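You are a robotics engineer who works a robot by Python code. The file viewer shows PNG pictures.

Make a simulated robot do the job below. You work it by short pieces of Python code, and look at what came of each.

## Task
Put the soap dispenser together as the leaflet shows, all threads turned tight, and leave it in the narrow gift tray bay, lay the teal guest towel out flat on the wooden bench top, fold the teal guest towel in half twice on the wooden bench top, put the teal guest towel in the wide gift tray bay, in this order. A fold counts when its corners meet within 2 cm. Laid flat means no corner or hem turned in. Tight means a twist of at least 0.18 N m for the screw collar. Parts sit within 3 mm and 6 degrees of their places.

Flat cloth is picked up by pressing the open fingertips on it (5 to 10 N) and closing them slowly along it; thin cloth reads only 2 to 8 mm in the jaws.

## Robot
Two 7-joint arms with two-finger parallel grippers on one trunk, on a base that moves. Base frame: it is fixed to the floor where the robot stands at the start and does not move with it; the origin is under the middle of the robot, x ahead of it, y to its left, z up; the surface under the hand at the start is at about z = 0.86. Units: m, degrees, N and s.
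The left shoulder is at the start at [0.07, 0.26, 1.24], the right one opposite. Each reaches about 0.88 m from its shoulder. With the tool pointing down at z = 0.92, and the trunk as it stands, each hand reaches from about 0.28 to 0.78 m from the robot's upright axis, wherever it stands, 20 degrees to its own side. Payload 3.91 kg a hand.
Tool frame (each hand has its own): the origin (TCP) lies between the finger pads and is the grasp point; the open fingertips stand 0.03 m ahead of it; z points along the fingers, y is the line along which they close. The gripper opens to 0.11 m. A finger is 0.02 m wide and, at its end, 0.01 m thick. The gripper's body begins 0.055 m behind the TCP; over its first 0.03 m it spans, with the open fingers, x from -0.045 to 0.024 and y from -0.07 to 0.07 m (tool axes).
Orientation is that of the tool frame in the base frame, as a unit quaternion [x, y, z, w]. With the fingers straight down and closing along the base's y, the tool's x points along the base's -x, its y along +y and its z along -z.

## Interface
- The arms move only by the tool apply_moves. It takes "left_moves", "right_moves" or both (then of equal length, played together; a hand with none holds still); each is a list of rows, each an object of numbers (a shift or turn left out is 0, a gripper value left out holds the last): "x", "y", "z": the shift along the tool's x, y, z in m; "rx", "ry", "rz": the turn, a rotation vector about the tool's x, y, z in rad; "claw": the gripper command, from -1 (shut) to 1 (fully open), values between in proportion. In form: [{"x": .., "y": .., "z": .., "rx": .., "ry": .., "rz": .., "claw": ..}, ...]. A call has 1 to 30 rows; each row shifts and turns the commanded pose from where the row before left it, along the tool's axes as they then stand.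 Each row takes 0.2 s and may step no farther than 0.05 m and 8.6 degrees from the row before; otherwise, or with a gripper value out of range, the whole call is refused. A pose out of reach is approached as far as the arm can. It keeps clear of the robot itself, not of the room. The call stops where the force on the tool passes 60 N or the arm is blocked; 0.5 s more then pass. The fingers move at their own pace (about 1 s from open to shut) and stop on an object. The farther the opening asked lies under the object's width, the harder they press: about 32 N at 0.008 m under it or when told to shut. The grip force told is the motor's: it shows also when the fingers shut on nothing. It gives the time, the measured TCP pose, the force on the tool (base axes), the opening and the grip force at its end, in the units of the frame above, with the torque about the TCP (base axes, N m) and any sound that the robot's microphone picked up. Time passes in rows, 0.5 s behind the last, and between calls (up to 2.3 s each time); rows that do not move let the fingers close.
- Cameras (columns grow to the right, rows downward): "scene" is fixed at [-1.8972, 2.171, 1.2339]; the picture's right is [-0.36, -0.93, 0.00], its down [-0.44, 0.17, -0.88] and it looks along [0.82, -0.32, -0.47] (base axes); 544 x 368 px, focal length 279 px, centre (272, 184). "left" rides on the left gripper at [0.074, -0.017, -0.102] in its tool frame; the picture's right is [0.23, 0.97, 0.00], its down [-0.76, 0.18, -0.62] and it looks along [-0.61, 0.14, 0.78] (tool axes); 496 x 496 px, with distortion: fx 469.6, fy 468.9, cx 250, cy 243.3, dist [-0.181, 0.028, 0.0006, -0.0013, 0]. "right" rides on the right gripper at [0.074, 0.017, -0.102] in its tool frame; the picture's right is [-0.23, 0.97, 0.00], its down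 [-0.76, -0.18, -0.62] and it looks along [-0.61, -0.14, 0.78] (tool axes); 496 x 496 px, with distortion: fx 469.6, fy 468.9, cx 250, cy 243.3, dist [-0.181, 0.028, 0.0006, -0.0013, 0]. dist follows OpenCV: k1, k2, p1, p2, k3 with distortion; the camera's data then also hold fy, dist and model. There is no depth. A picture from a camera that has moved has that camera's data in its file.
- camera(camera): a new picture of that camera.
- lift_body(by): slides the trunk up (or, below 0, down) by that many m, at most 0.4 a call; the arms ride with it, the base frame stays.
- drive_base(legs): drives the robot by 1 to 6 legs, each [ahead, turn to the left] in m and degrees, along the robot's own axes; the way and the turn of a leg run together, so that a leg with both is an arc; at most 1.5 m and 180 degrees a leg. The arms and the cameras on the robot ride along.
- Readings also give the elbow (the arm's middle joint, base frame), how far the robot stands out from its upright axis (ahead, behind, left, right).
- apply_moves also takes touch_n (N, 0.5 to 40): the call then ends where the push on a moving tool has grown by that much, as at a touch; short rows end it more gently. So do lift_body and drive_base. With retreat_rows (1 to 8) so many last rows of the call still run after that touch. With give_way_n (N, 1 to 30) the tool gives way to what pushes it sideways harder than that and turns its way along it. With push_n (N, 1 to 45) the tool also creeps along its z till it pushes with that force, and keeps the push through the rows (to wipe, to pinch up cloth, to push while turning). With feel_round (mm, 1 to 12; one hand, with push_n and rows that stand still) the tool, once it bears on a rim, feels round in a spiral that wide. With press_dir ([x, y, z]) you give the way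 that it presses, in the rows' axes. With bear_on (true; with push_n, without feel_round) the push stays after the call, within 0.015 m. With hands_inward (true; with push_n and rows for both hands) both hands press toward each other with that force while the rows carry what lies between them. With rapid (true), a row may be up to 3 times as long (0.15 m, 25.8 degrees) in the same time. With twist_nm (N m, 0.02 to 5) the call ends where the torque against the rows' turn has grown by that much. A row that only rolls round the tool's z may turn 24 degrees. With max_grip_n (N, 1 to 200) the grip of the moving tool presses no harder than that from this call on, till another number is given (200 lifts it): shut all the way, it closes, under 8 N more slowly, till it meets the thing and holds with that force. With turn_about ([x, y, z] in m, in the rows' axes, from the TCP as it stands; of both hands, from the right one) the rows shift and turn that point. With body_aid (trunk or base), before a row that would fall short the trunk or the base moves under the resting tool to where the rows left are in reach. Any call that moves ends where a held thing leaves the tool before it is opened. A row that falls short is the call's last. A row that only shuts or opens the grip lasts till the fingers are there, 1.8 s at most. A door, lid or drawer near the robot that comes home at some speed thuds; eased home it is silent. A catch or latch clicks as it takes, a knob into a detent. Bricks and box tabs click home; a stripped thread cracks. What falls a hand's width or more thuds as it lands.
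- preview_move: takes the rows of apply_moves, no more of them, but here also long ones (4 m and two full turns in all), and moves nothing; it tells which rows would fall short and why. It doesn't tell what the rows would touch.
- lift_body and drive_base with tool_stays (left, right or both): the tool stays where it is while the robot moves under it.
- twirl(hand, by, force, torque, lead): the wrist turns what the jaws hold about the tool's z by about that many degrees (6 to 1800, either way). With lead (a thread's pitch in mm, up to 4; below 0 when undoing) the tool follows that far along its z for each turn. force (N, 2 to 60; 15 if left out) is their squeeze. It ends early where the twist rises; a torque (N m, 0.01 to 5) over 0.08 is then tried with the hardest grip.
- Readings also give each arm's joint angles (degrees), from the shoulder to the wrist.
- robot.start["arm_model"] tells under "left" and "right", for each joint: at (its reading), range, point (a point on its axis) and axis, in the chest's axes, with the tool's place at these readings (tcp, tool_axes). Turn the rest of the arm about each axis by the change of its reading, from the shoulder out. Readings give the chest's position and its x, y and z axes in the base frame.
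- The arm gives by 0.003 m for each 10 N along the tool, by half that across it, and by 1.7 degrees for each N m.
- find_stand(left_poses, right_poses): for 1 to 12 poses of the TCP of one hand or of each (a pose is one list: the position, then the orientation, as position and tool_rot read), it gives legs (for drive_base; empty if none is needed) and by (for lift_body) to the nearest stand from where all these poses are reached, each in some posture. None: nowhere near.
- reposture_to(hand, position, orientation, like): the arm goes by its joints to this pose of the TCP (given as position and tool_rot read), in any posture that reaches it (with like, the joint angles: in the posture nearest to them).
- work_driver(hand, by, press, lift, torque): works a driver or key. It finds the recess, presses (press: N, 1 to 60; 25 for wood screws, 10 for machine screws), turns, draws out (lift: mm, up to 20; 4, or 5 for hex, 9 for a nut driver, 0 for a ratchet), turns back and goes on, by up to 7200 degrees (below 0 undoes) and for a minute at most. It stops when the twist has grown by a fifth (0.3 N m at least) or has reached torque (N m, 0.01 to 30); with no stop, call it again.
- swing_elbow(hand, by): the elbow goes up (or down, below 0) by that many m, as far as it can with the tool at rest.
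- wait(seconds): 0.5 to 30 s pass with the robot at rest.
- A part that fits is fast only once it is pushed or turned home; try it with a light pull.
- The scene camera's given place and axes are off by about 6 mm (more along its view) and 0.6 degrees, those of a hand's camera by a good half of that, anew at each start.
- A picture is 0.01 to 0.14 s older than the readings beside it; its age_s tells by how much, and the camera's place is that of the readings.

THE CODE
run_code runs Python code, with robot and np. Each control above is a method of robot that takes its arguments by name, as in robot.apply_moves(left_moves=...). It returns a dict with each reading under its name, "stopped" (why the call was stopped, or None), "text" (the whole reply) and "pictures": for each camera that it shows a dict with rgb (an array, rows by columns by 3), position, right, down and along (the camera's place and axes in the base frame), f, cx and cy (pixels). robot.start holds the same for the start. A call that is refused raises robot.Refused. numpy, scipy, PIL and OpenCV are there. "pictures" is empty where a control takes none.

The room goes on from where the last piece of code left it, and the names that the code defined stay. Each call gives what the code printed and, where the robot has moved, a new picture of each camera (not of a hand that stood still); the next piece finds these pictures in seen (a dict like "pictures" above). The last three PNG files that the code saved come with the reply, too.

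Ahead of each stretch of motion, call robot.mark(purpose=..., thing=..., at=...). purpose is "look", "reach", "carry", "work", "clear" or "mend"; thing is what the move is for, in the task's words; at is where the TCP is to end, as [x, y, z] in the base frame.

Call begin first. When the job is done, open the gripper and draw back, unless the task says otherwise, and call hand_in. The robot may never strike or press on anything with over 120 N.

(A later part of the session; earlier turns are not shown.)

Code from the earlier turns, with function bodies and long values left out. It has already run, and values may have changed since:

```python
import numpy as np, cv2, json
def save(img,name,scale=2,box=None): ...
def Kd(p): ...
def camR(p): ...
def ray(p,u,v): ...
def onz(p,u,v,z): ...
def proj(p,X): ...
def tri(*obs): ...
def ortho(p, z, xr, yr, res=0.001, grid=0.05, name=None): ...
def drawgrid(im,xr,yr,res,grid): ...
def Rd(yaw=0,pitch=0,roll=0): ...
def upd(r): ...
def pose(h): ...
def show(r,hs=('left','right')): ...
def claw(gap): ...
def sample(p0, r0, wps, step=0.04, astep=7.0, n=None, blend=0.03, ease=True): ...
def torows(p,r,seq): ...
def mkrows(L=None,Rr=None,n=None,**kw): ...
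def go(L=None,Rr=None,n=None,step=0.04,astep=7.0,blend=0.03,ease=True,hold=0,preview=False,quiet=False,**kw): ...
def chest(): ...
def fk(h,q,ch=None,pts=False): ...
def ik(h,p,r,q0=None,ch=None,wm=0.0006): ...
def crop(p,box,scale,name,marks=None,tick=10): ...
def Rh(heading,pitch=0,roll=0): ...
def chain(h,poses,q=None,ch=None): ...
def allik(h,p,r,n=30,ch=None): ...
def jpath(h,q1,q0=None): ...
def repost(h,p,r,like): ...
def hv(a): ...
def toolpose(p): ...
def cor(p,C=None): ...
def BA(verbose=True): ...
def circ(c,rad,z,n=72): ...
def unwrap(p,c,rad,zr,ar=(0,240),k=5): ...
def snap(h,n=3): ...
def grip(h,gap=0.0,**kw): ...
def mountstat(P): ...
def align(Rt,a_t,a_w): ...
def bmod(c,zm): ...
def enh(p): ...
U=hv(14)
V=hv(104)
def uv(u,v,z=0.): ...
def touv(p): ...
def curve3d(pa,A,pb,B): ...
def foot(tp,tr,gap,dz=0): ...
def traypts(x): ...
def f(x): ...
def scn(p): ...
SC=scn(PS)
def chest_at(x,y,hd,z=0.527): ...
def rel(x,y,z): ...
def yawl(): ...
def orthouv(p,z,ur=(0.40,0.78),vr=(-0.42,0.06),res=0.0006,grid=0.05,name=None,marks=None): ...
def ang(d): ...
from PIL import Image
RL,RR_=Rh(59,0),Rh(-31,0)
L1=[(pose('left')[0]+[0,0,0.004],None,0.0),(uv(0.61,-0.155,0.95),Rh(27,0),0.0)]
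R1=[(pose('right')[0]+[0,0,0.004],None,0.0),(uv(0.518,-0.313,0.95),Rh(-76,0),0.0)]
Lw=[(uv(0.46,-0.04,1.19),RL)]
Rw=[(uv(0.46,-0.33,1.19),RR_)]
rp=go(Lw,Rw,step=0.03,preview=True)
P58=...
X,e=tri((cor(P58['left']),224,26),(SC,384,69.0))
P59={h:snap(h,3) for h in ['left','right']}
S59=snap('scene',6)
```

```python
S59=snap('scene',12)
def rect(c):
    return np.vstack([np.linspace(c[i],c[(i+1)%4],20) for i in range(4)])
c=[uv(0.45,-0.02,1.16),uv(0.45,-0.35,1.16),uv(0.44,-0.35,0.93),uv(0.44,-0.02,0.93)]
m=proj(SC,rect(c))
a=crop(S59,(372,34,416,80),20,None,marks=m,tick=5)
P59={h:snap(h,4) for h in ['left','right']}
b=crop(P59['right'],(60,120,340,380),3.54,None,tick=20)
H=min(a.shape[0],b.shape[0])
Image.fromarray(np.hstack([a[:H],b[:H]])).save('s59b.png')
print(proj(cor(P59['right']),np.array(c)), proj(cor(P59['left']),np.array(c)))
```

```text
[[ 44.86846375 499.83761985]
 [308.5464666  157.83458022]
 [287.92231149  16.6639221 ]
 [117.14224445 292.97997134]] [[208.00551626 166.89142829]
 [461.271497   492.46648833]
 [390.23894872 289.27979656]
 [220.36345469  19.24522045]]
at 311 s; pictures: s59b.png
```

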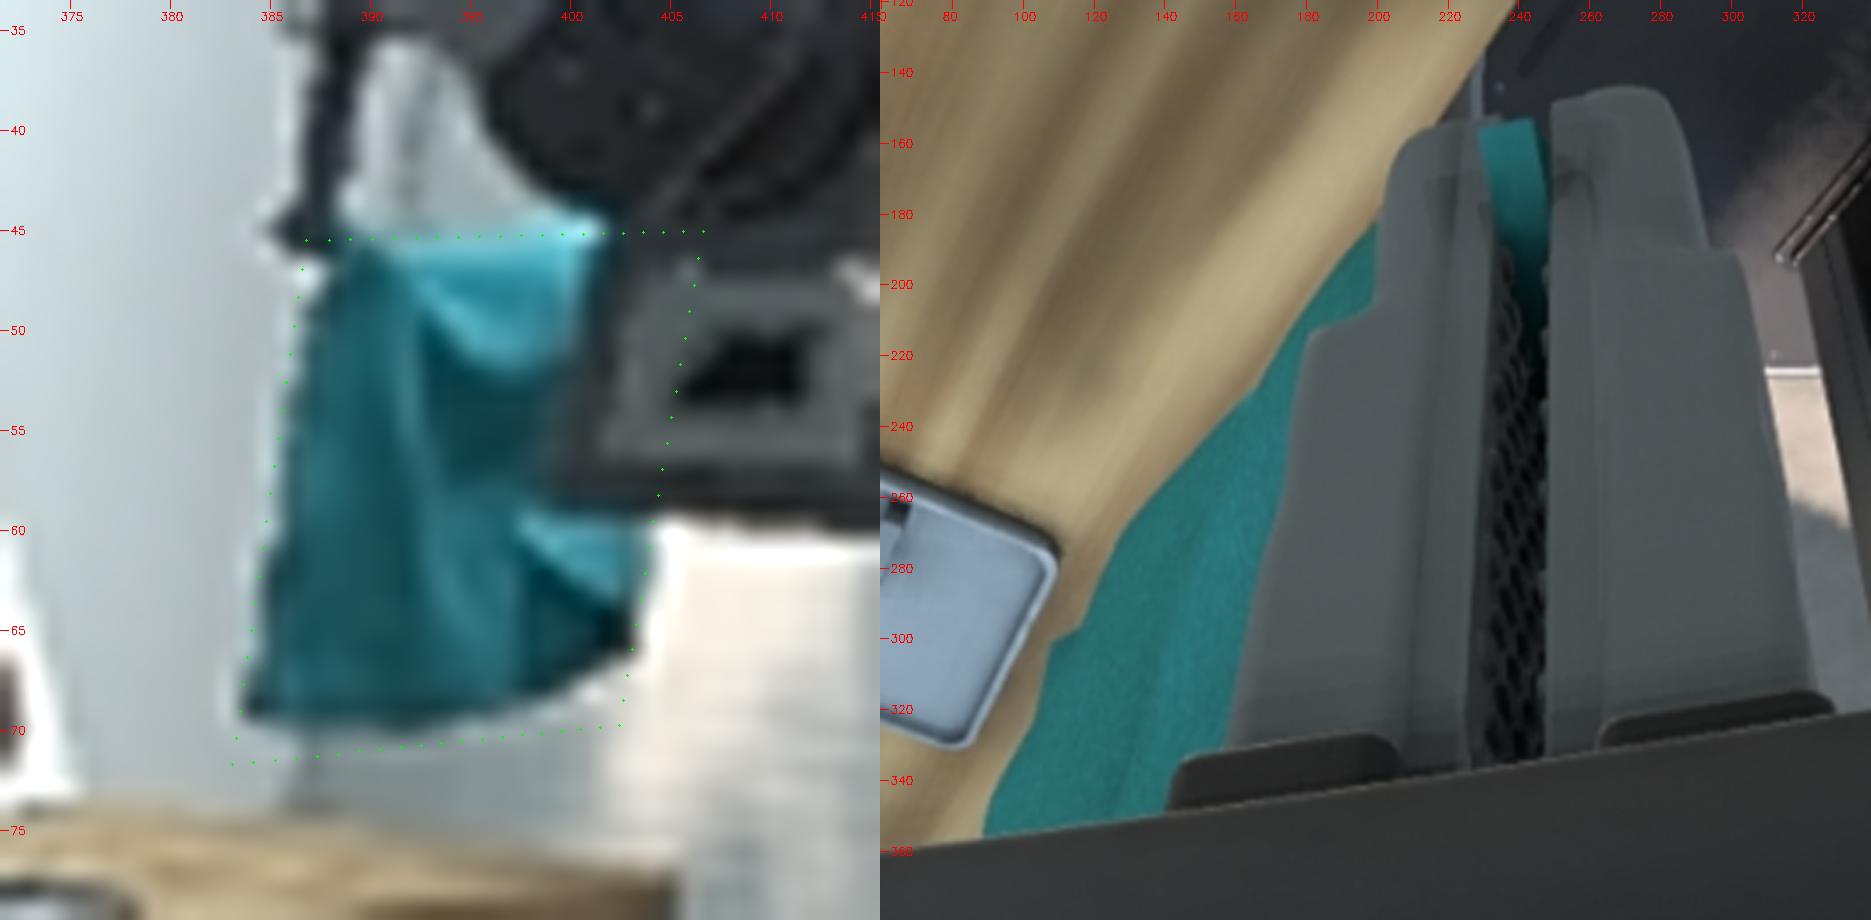

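```python
path=[(0.435,1.115),(0.475,1.085),(0.60,0.965),(0.672,0.899)]
Lw=[(uv(u,-0.034,z),RL) for u,z in path]; Rw=[(uv(u,-0.337,z),RR_) for u,z in path]
rp=go(Lw,Rw,step=0.022,preview=True)
if 'every row' in rp['text']:
    robot.mark(purpose='work',thing='teal guest towel',at=[float(x) for x in Lw[-1][0]])
    r=go(Lw,Rw,step=0.022)
    P60={h:snap(h,3) for h in ['left','right']}
    Image.fromarray(np.hstack([P60[h]['rgb'] for h in ['left','right']])).resize((1984,992),Image.LANCZOS).save('p60.png')
    S60=snap('scene',6); crop(S60,(350,45,420,95),18,'s60.png')
```

```text
20 rows: every row is in reach
t 315.0 stopped: None
  left [0.6604 0.1311 0.8989] ypr [-1.209e+02 -1.000e-01  1.000e-01] F [0.2, -1.7, 0.1] T [-0.07, 0.0, -0.11] gap 0.0046 gf 32.2 q [96.0, -7.7, -126.5, 62.6, -58.3, 21.6, 30.8]
  right [ 0.7337 -0.1631  0.8986] ypr [ 1.495e+02 -1.000e-01  3.000e-01] F [-0.3, 2.3, -0.3] T [0.06, -0.01, -0.08] gap 0.0032 gf 32.2 q [97.9, 25.2, -126.2, 78.6, -59.2, 13.1, 8.2]
at 315 s; pictures: scene, right, left, p60.png, s60.png
```

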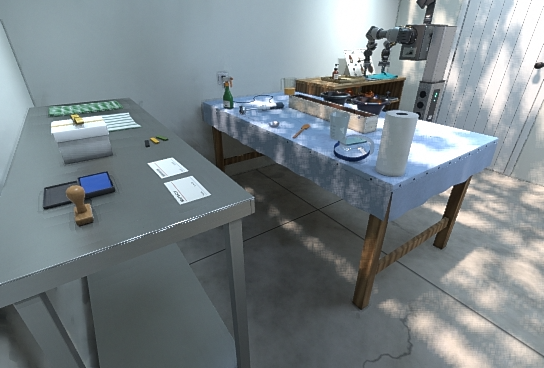

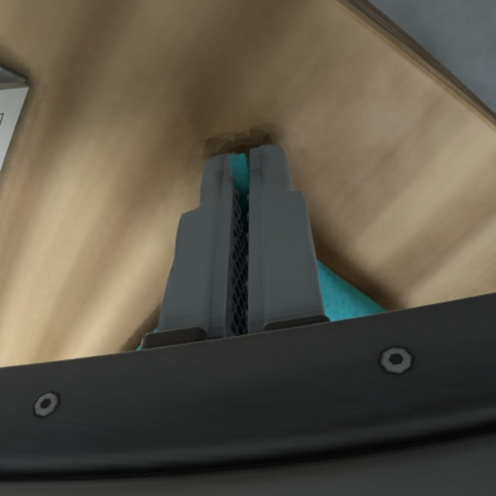

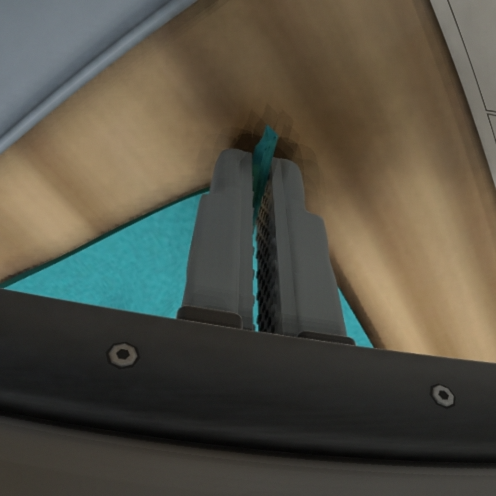

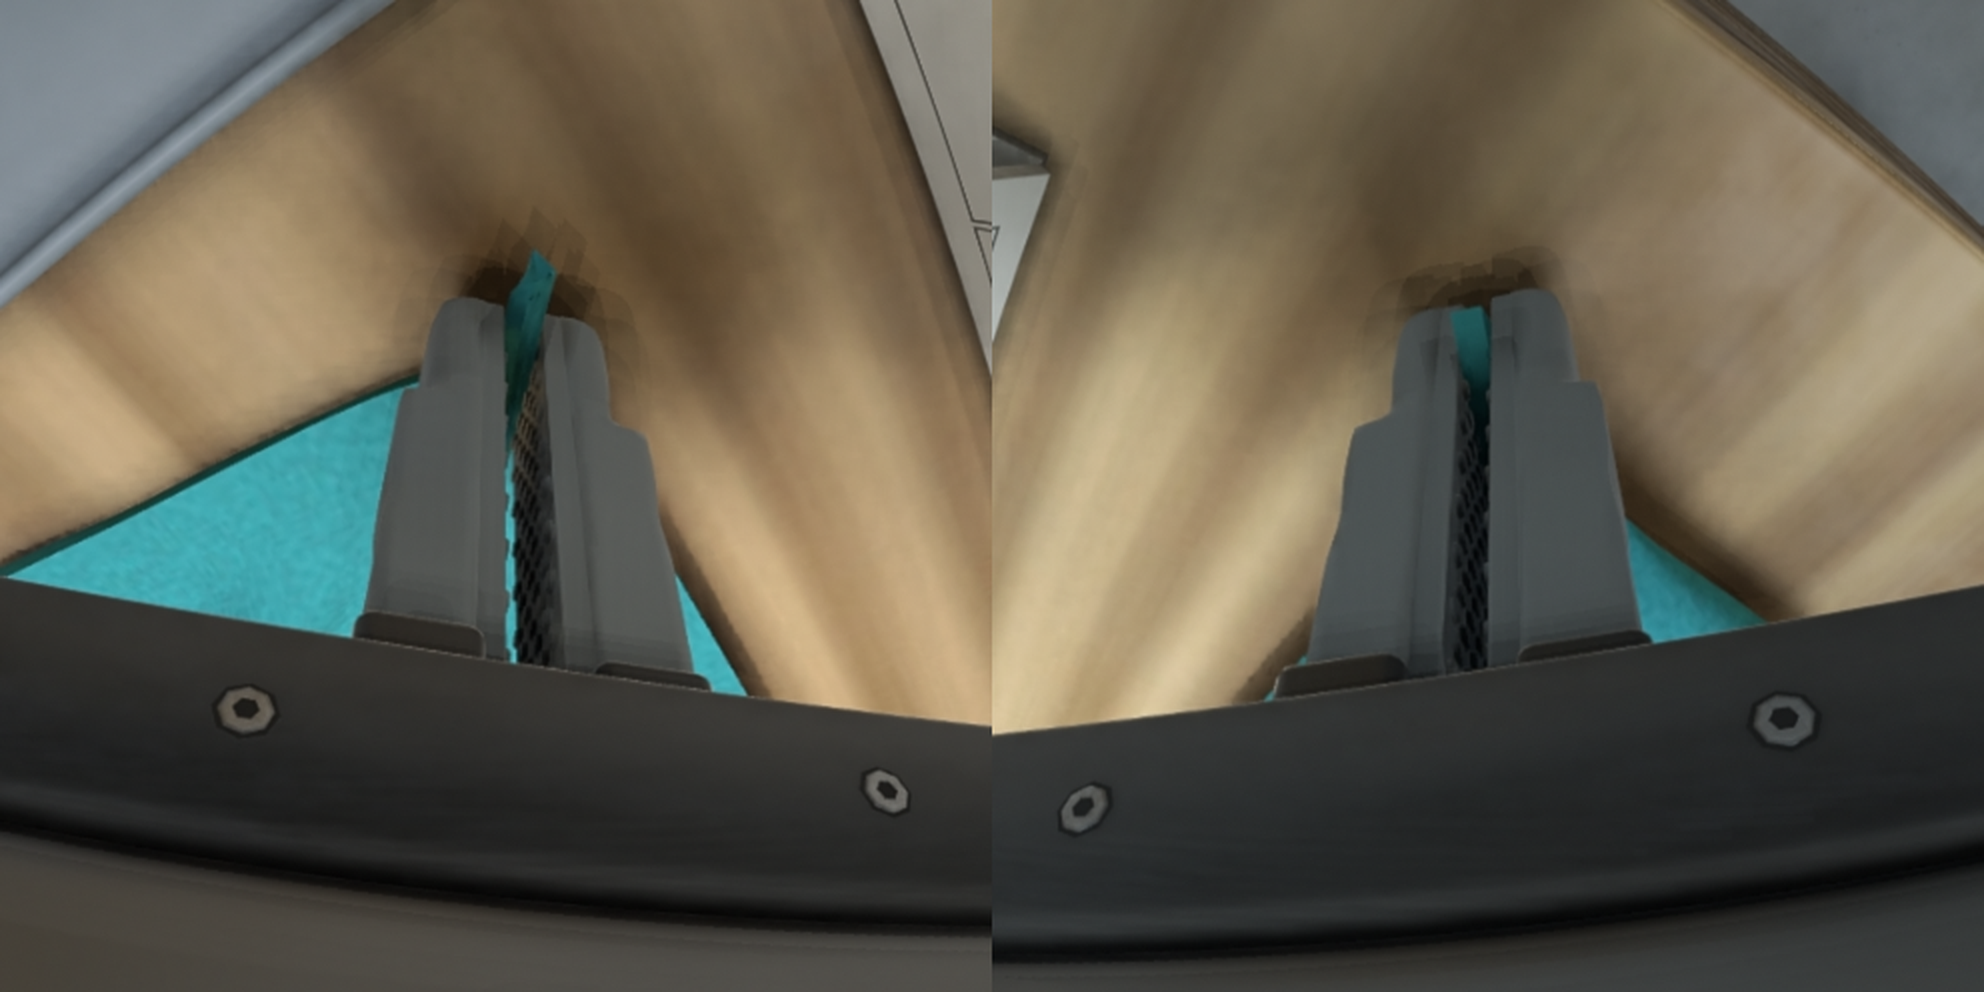

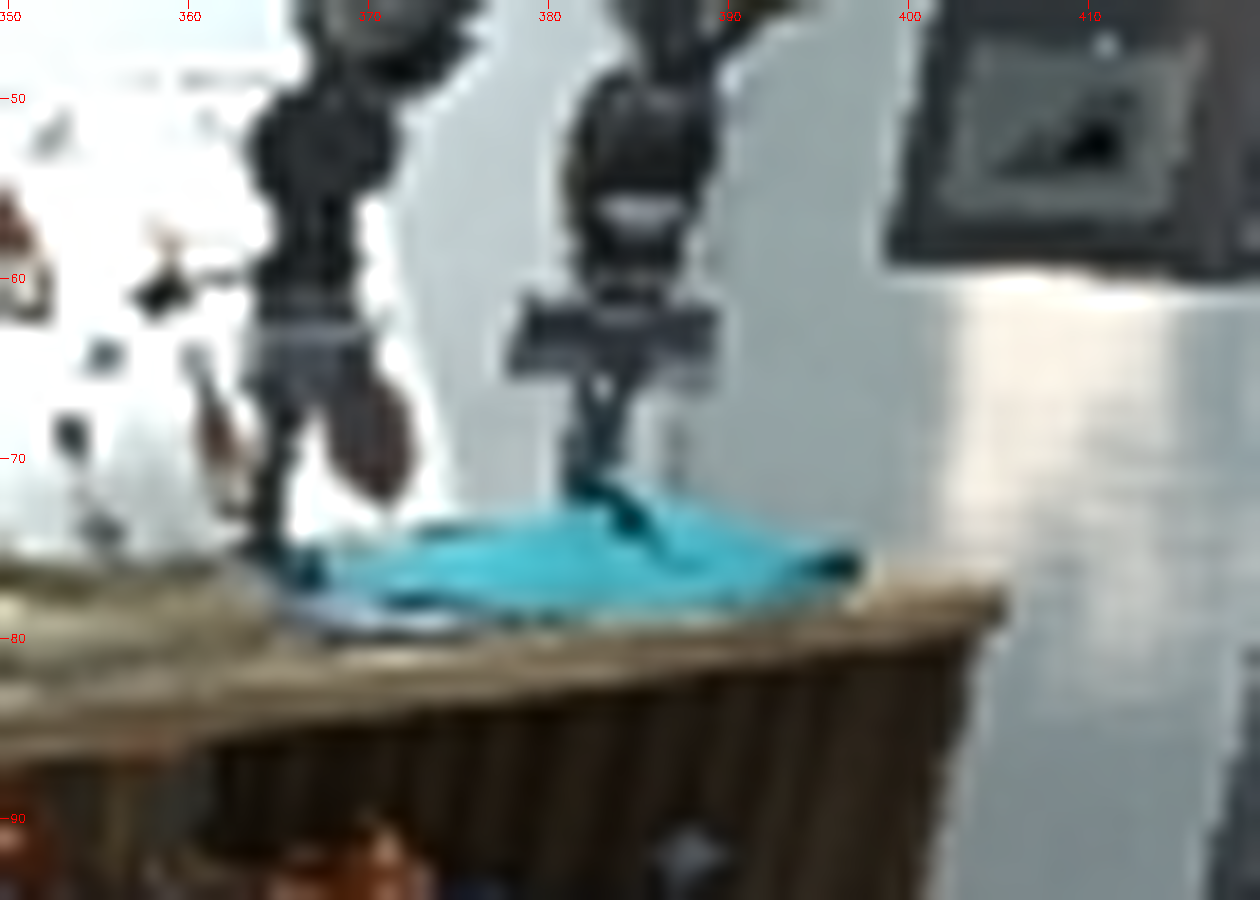

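```python
tp=pose('right')[0]
robot.mark(purpose='clear',thing='teal guest towel',at=[float(x) for x in uv(0.65,-0.31,1.05)])
r=go(None,[(tp+V*0.002+[0,0,-0.002],None,0.035)],n=1,hold=2,quiet=True)
Rw=[(pose('right')[0]+[0,0,0.05],Rh(-27,0),0.06),(uv(0.65,-0.30,1.05),Rh(0,0),0.11)]
r=go(None,Rw)
P61={h:snap(h,4) for h in ['right']}
a=crop(P61['right'],(0,0,496,400),2.4,None,tick=20)
b=orthouv(cor(P61['right']),0.865,res=0.0005)
H=max(a.shape[0],b.shape[0]); pad=lambda x:np.pad(x,((0,H-x.shape[0]),(0,0),(0,0)))
Image.fromarray(np.hstack([pad(a),pad(b)])).save('p61.png')
```

```text
t 317.7 stopped: None
  right [ 0.7017 -0.132   1.0513] ypr [179.9  -0.    0.2] F [0.0, -0.3, 0.7] T [0.01, 0.0, -0.01] gap 0.1098 gf 0.0 q [117.0, 24.3, -125.2, 91.3, -66.2, 23.8, -12.6]
at 318 s; pictures: scene, right
```

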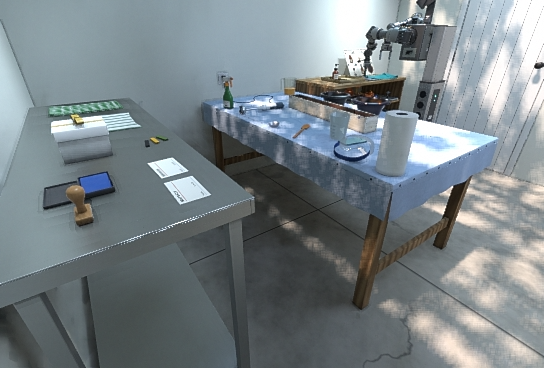

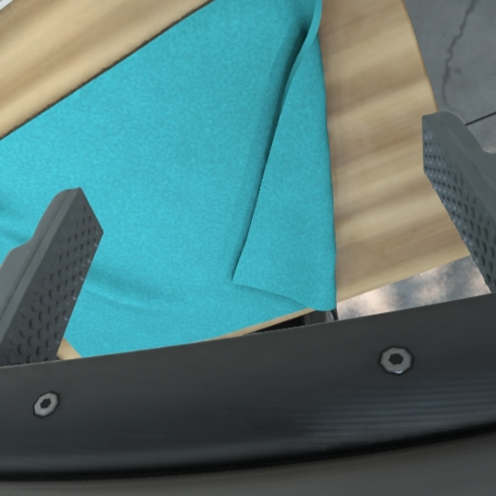

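```python
P61={h:snap(h,6) for h in ['right']}
a=crop(enh(P61['right']),(180,200,360,350),8,'p61a.png',tick=10)
b=orthouv(cor(P61['right']),0.867,res=0.0004,name='p61b.png')
S61=snap('scene',8); c=crop(S61,(355,60,410,90),22,'s61.png',tick=5)
```

```text
at 318 s; pictures: p61a.png, p61b.png, s61.png
```

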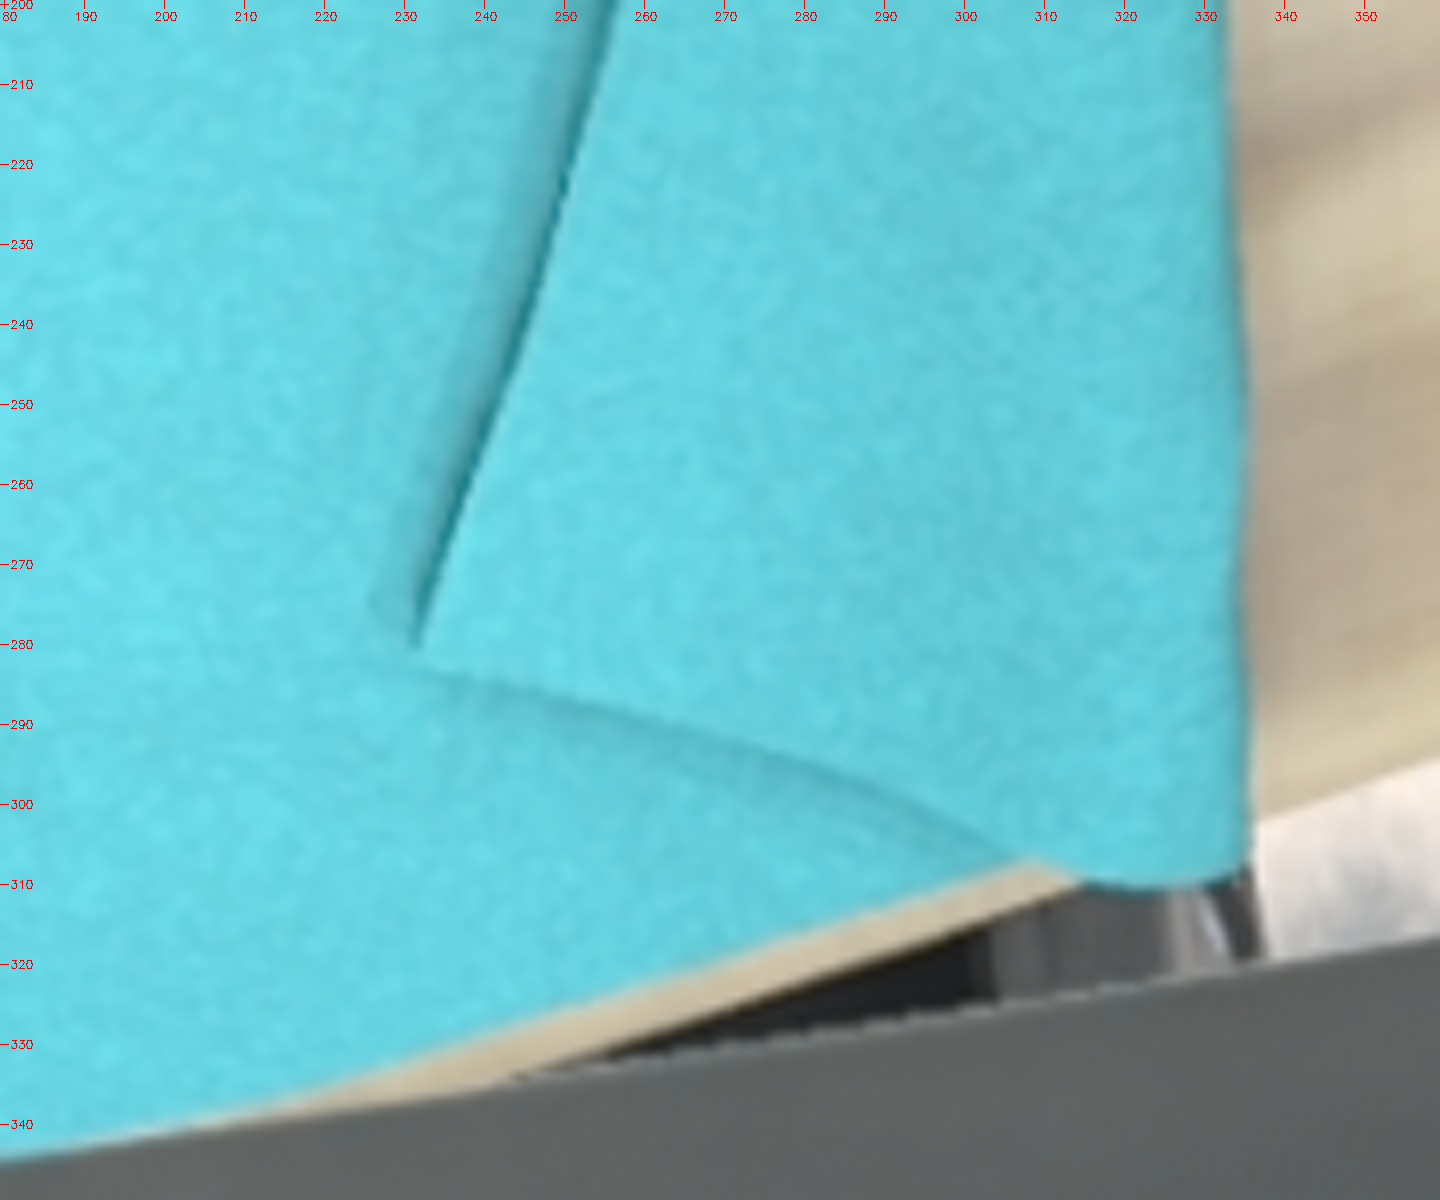

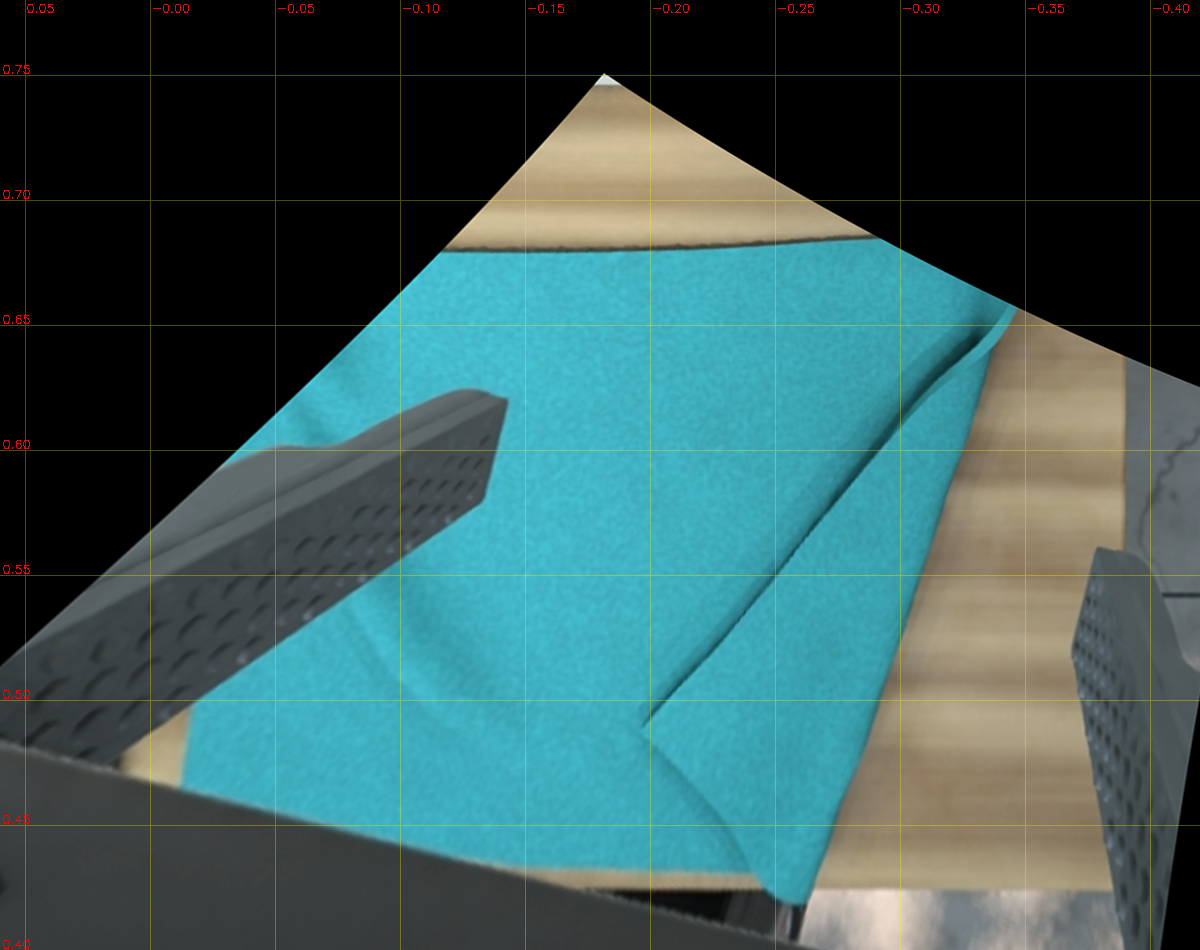

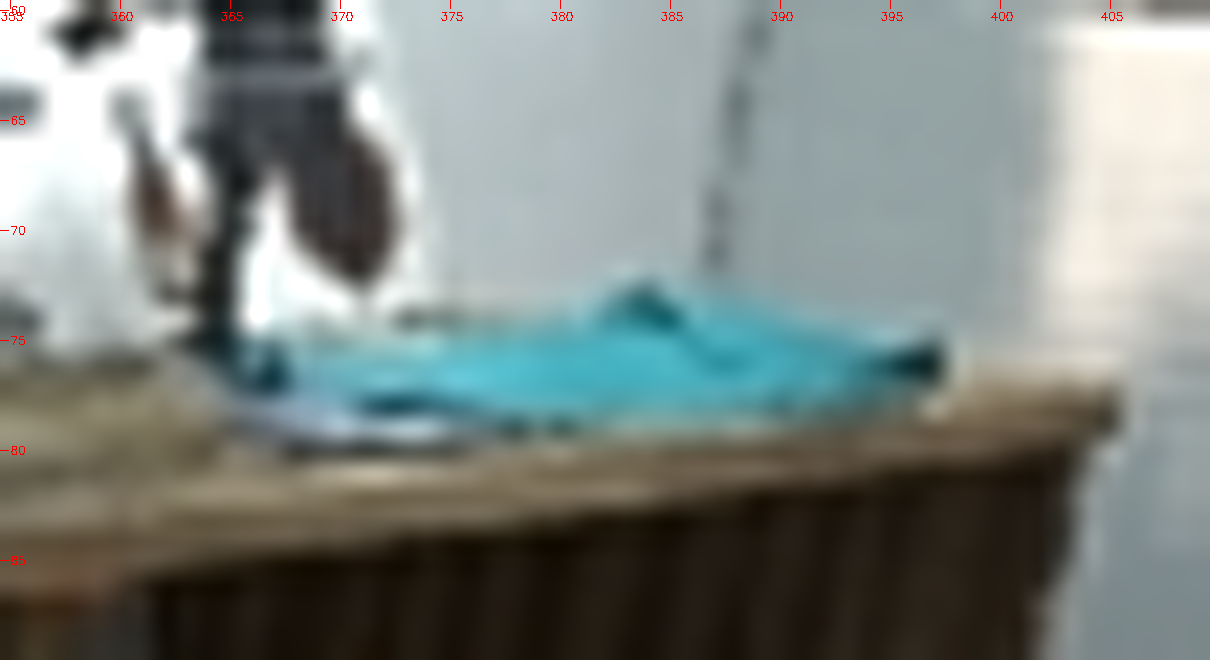

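```python
XC=onz(cor(P61['right']),231.5,282,0.870); print(touv(XC))
uc,vc=touv(XC)[:2]
RC=Rh(-74,0)
gC=uv(uc-0.001,vc-0.018,0.865)
Rw=[(gC+[0,0,0.11],Rh(-66,0),0.08),(gC+[0,0,0.06],RC,0.07)]
rp=go(None,Rw,preview=True)
if 'every row' in rp['text']:
    robot.mark(purpose='reach',thing='teal guest towel',at=[float(x) for x in gC+[0,0,0.029]])
    r=go(None,Rw)
    P62={'right':snap('right',5)}
    p=cor(P62['right']); tp,tr=pose('right')
    m=proj(p,foot(tp,tr,0.07,tp[2]-0.894))
    crop(p,(40,20,460,380),3.4,'p62.png',marks=m,tick=20)
```

```text
[ 0.4904 -0.1976  0.87  ]
12 rows: every row is in reach
t 320.5 stopped: None
  right [ 0.5298 -0.0919  0.9246] ypr [106.3   0.4   0. ] F [0.0, -0.6, -0.1] T [-0.01, -0.01, 0.0] gap 0.0691 gf 0.0 q [99.9, 22.5, -117.1, 123.4, -65.3, -4.8, 94.5]
at 320 s; pictures: scene, right, p62.png
```

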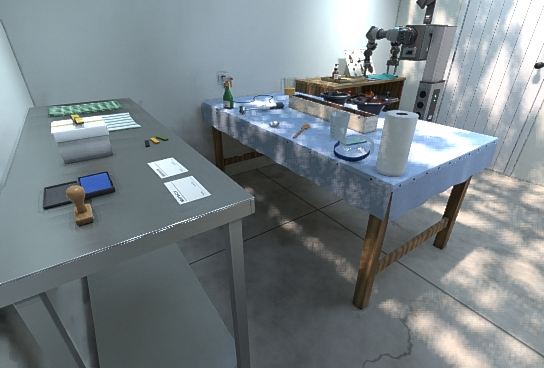

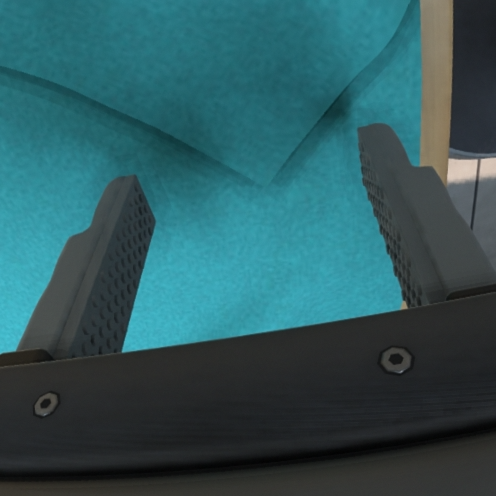

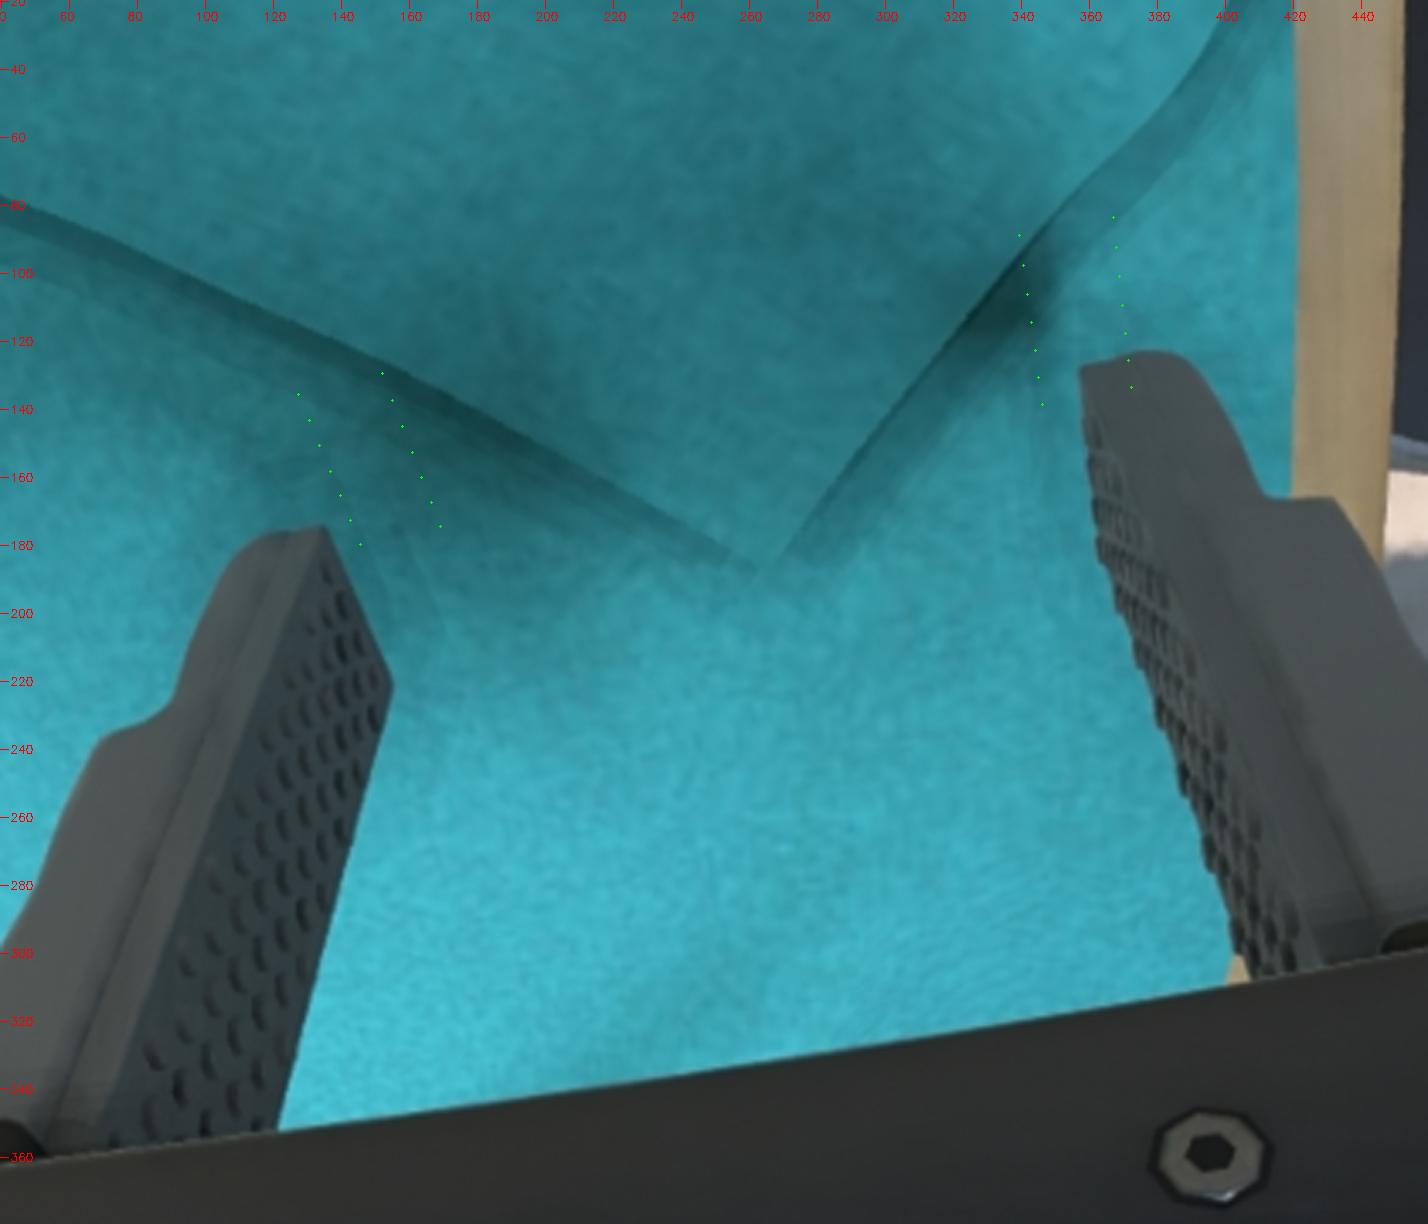

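```python
X,e=tri((cor(P61['right']),231.5,282),(cor(P62['right']),267,186)); print(touv(X),e)
tp,tr=pose('right'); print(tr.inv().apply(X-tp))
t=tp-U*0.002+V*0.001; t[2]=0.903
t2=t.copy(); t2[2]=0.891
r=go(None,[(t,RC,0.074),(t2,RC,0.074)],n=9,blend=0,ease=False,touch_n=2.5)
print(r['stopped'])
```

```text
[ 0.4891 -0.1963  0.8689] [0.0007, 0.0007]
[-0.02075655  0.00184304  0.05583915]
t 323.0 stopped: stopped in row 9 (right hand): the force on the tool changed by as much as was asked; the commanded pose now lies on the row's line, as far along as the tool got
  right [ 0.5247 -0.0916  0.8946] ypr [ 1.057e+02  2.000e-01 -1.000e-01] F [0.5, -0.5, 0.7] T [-0.02, 0.01, 0.0] gap 0.0738 gf 0.1 q [95.8, 21.8, -118.3, 121.6, -64.5, -8.6, 93.8]
stopped in row 9 (right hand): the force on the tool changed by as much as was asked; the commanded pose now lies on the row's line, as far along as the tool got
at 323 s; pictures: scene, right
```

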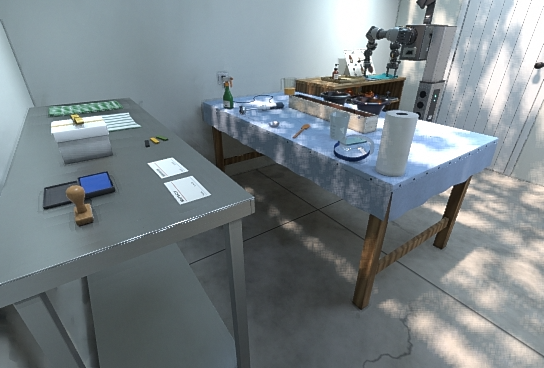

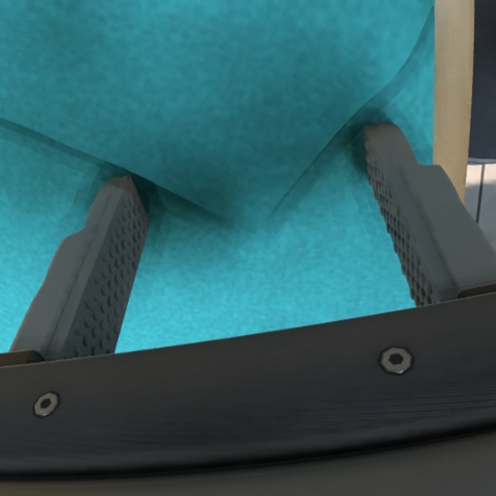

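```python
robot.mark(purpose='work',thing='teal guest towel',at=[float(x) for x in pose('right')[0]])
rows=[dict(z=-0.0003,claw=claw(0.066))]+[dict(claw=claw(g)) for g in np.linspace(0.055,0.0,6)]
r=upd(robot.apply_moves(right_moves=rows)); show(r,['right'])
P63={'right':snap('right',4)}
crop(P63['right'],(40,0,460,380),3.2,'p63.png',tick=20)
```

```text
t 326.0 stopped: None
  right [ 0.527  -0.0917  0.8944] ypr [ 1.057e+02  1.000e-01 -5.000e-01] F [1.3, 1.2, 2.4] T [-0.05, -0.1, -0.01] gap 0.0075 gf 22.9 q [95.8, 21.7, -118.2, 121.7, -64.8, -9.1, 94.0]
at 326 s; pictures: scene, right, p63.png
```

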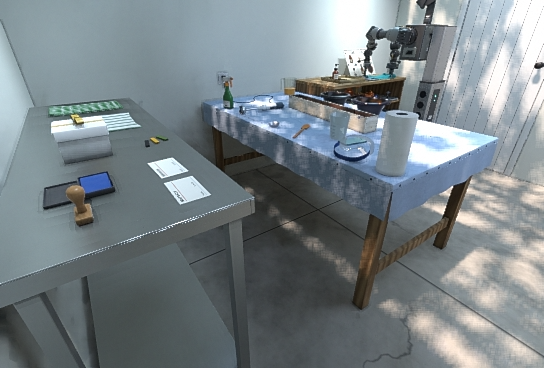

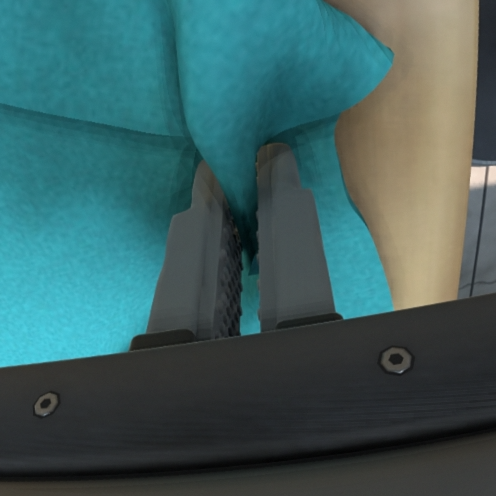

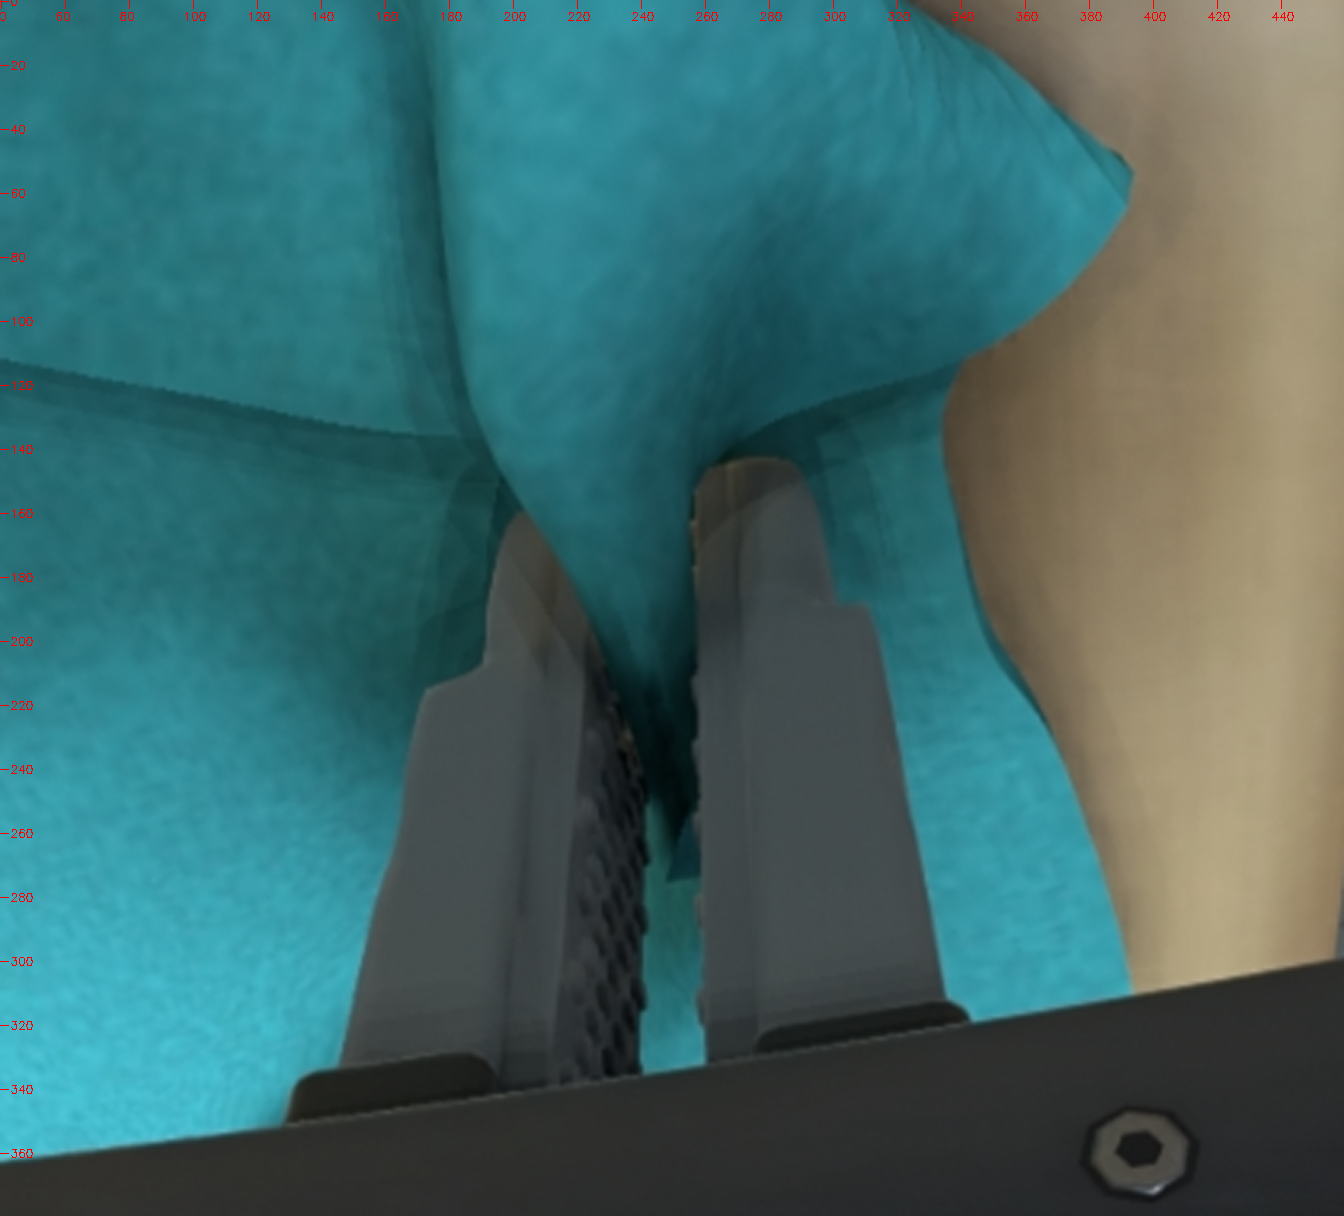

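```python
tp=pose('right')[0]
t=tp+[0,0,0.04]-V*0.012-U*0.003
robot.mark(purpose='work',thing='teal guest towel',at=[float(x) for x in t])
r=go(None,[(t,RC)],n=4,hold=2)
P64={'right':snap('right',4)}
crop(P64['right'],(0,0,496,380),2.8,'p64.png',tick=20)
S64=snap('scene',8); c=crop(S64,(355,55,410,90),22,'s64.png',tick=5)
```

```text
t 327.4 stopped: None
  right [ 0.5274 -0.1042  0.9345] ypr [106.4  -0.2   0.3] F [-0.3, 2.0, -0.8] T [0.04, -0.02, -0.07] gap 0.0075 gf 23.4 q [100.7, 24.3, -116.1, 125.6, -66.9, -3.9, 94.8]
at 327 s; pictures: scene, right, p64.png, s64.png
```

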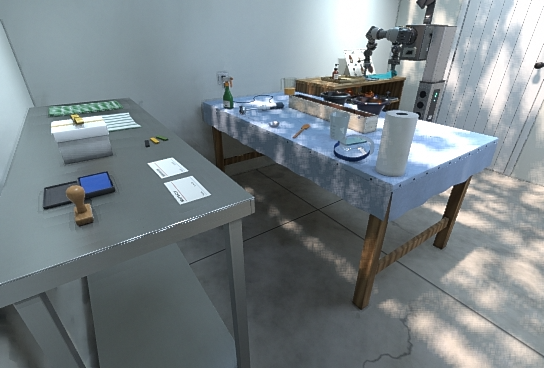

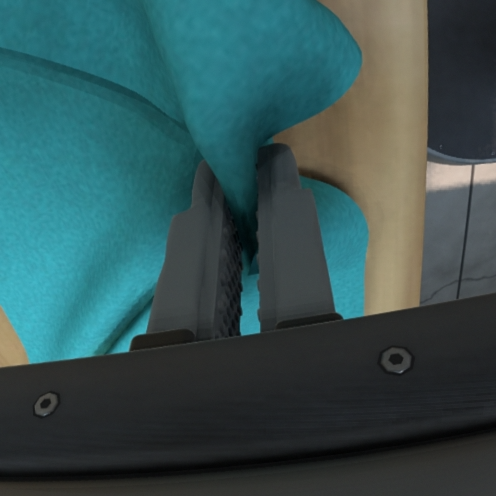

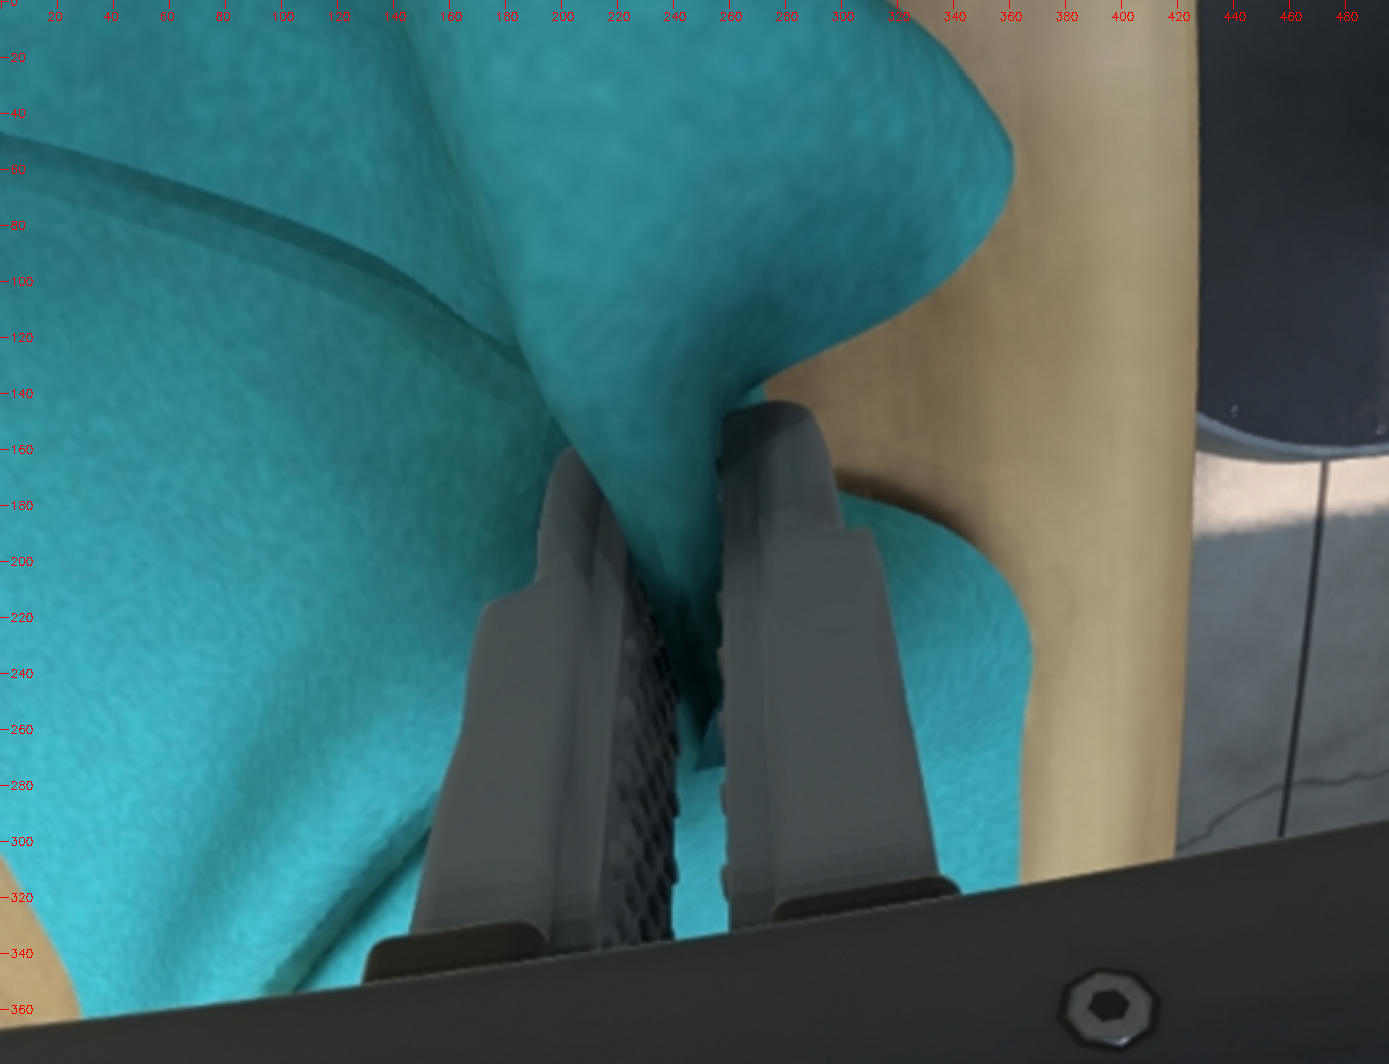

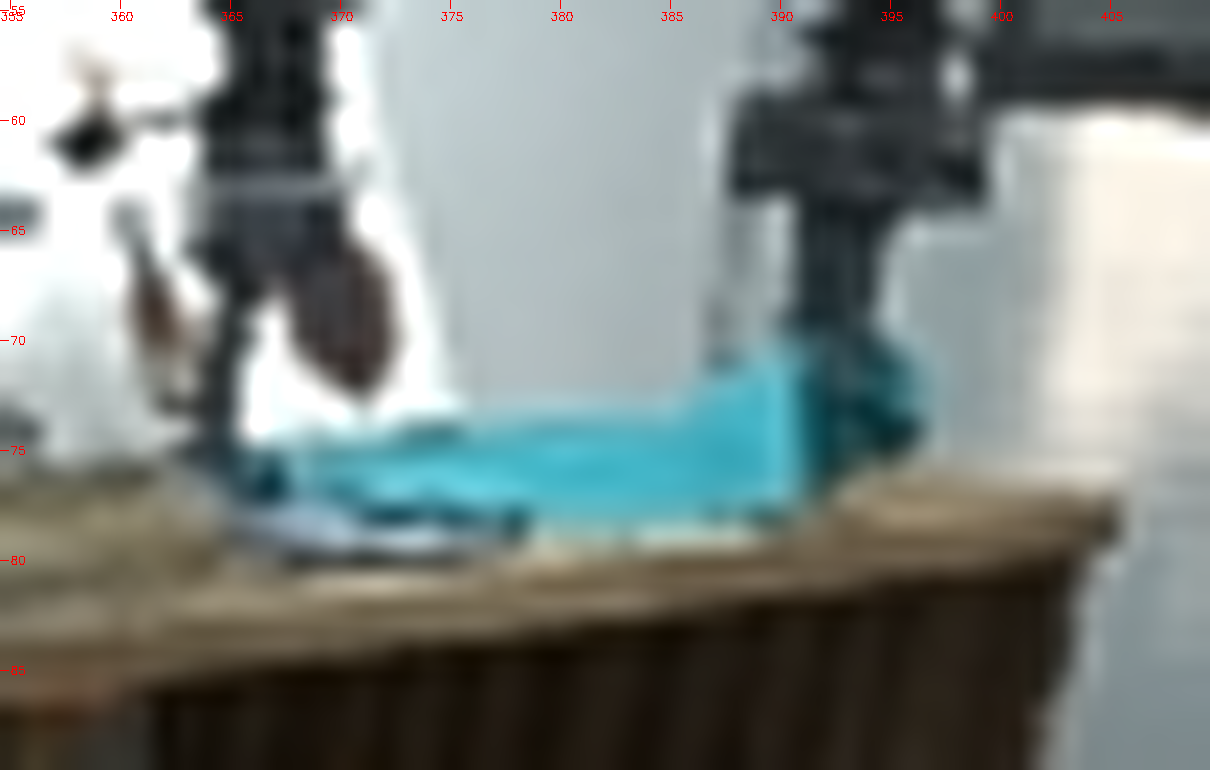

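```python
tp=pose('right')[0]
t=tp+[0,0,0.012]-V*0.014-U*0.006
robot.mark(purpose='mend',thing='teal guest towel',at=[float(x) for x in t])
r=grip('right',0.0115)
r=go(None,[(t,RC)],n=4,hold=2)
P65={'right':snap('right',4)}
crop(P65['right'],(0,0,496,380),2.8,'p65.png',tick=20)
S65=snap('scene',8); c=crop(S65,(355,55,410,90),22,'s65.png',tick=5)
```

```text
t 328.3 stopped: None
  right [ 0.5255 -0.1051  0.936 ] ypr [106.3  -0.2   0.3] F [1.0, 0.6, -0.5] T [0.0, -0.02, 0.04] gap 0.0121 gf 2.8 q [100.8, 24.4, -116.0, 125.8, -66.9, -4.0, 94.9]
t 329.6 stopped: None
  right [ 0.5251 -0.1191  0.9466] ypr [1.057e+02 1.000e-01 1.000e-01] F [1.1, 2.5, 0.2] T [0.07, -0.04, -0.02] gap 0.0126 gf 3.4 q [102.3, 26.9, -115.7, 127.9, -67.4, -3.2, 95.1]
at 330 s; pictures: scene, right, p65.png, s65.png
```

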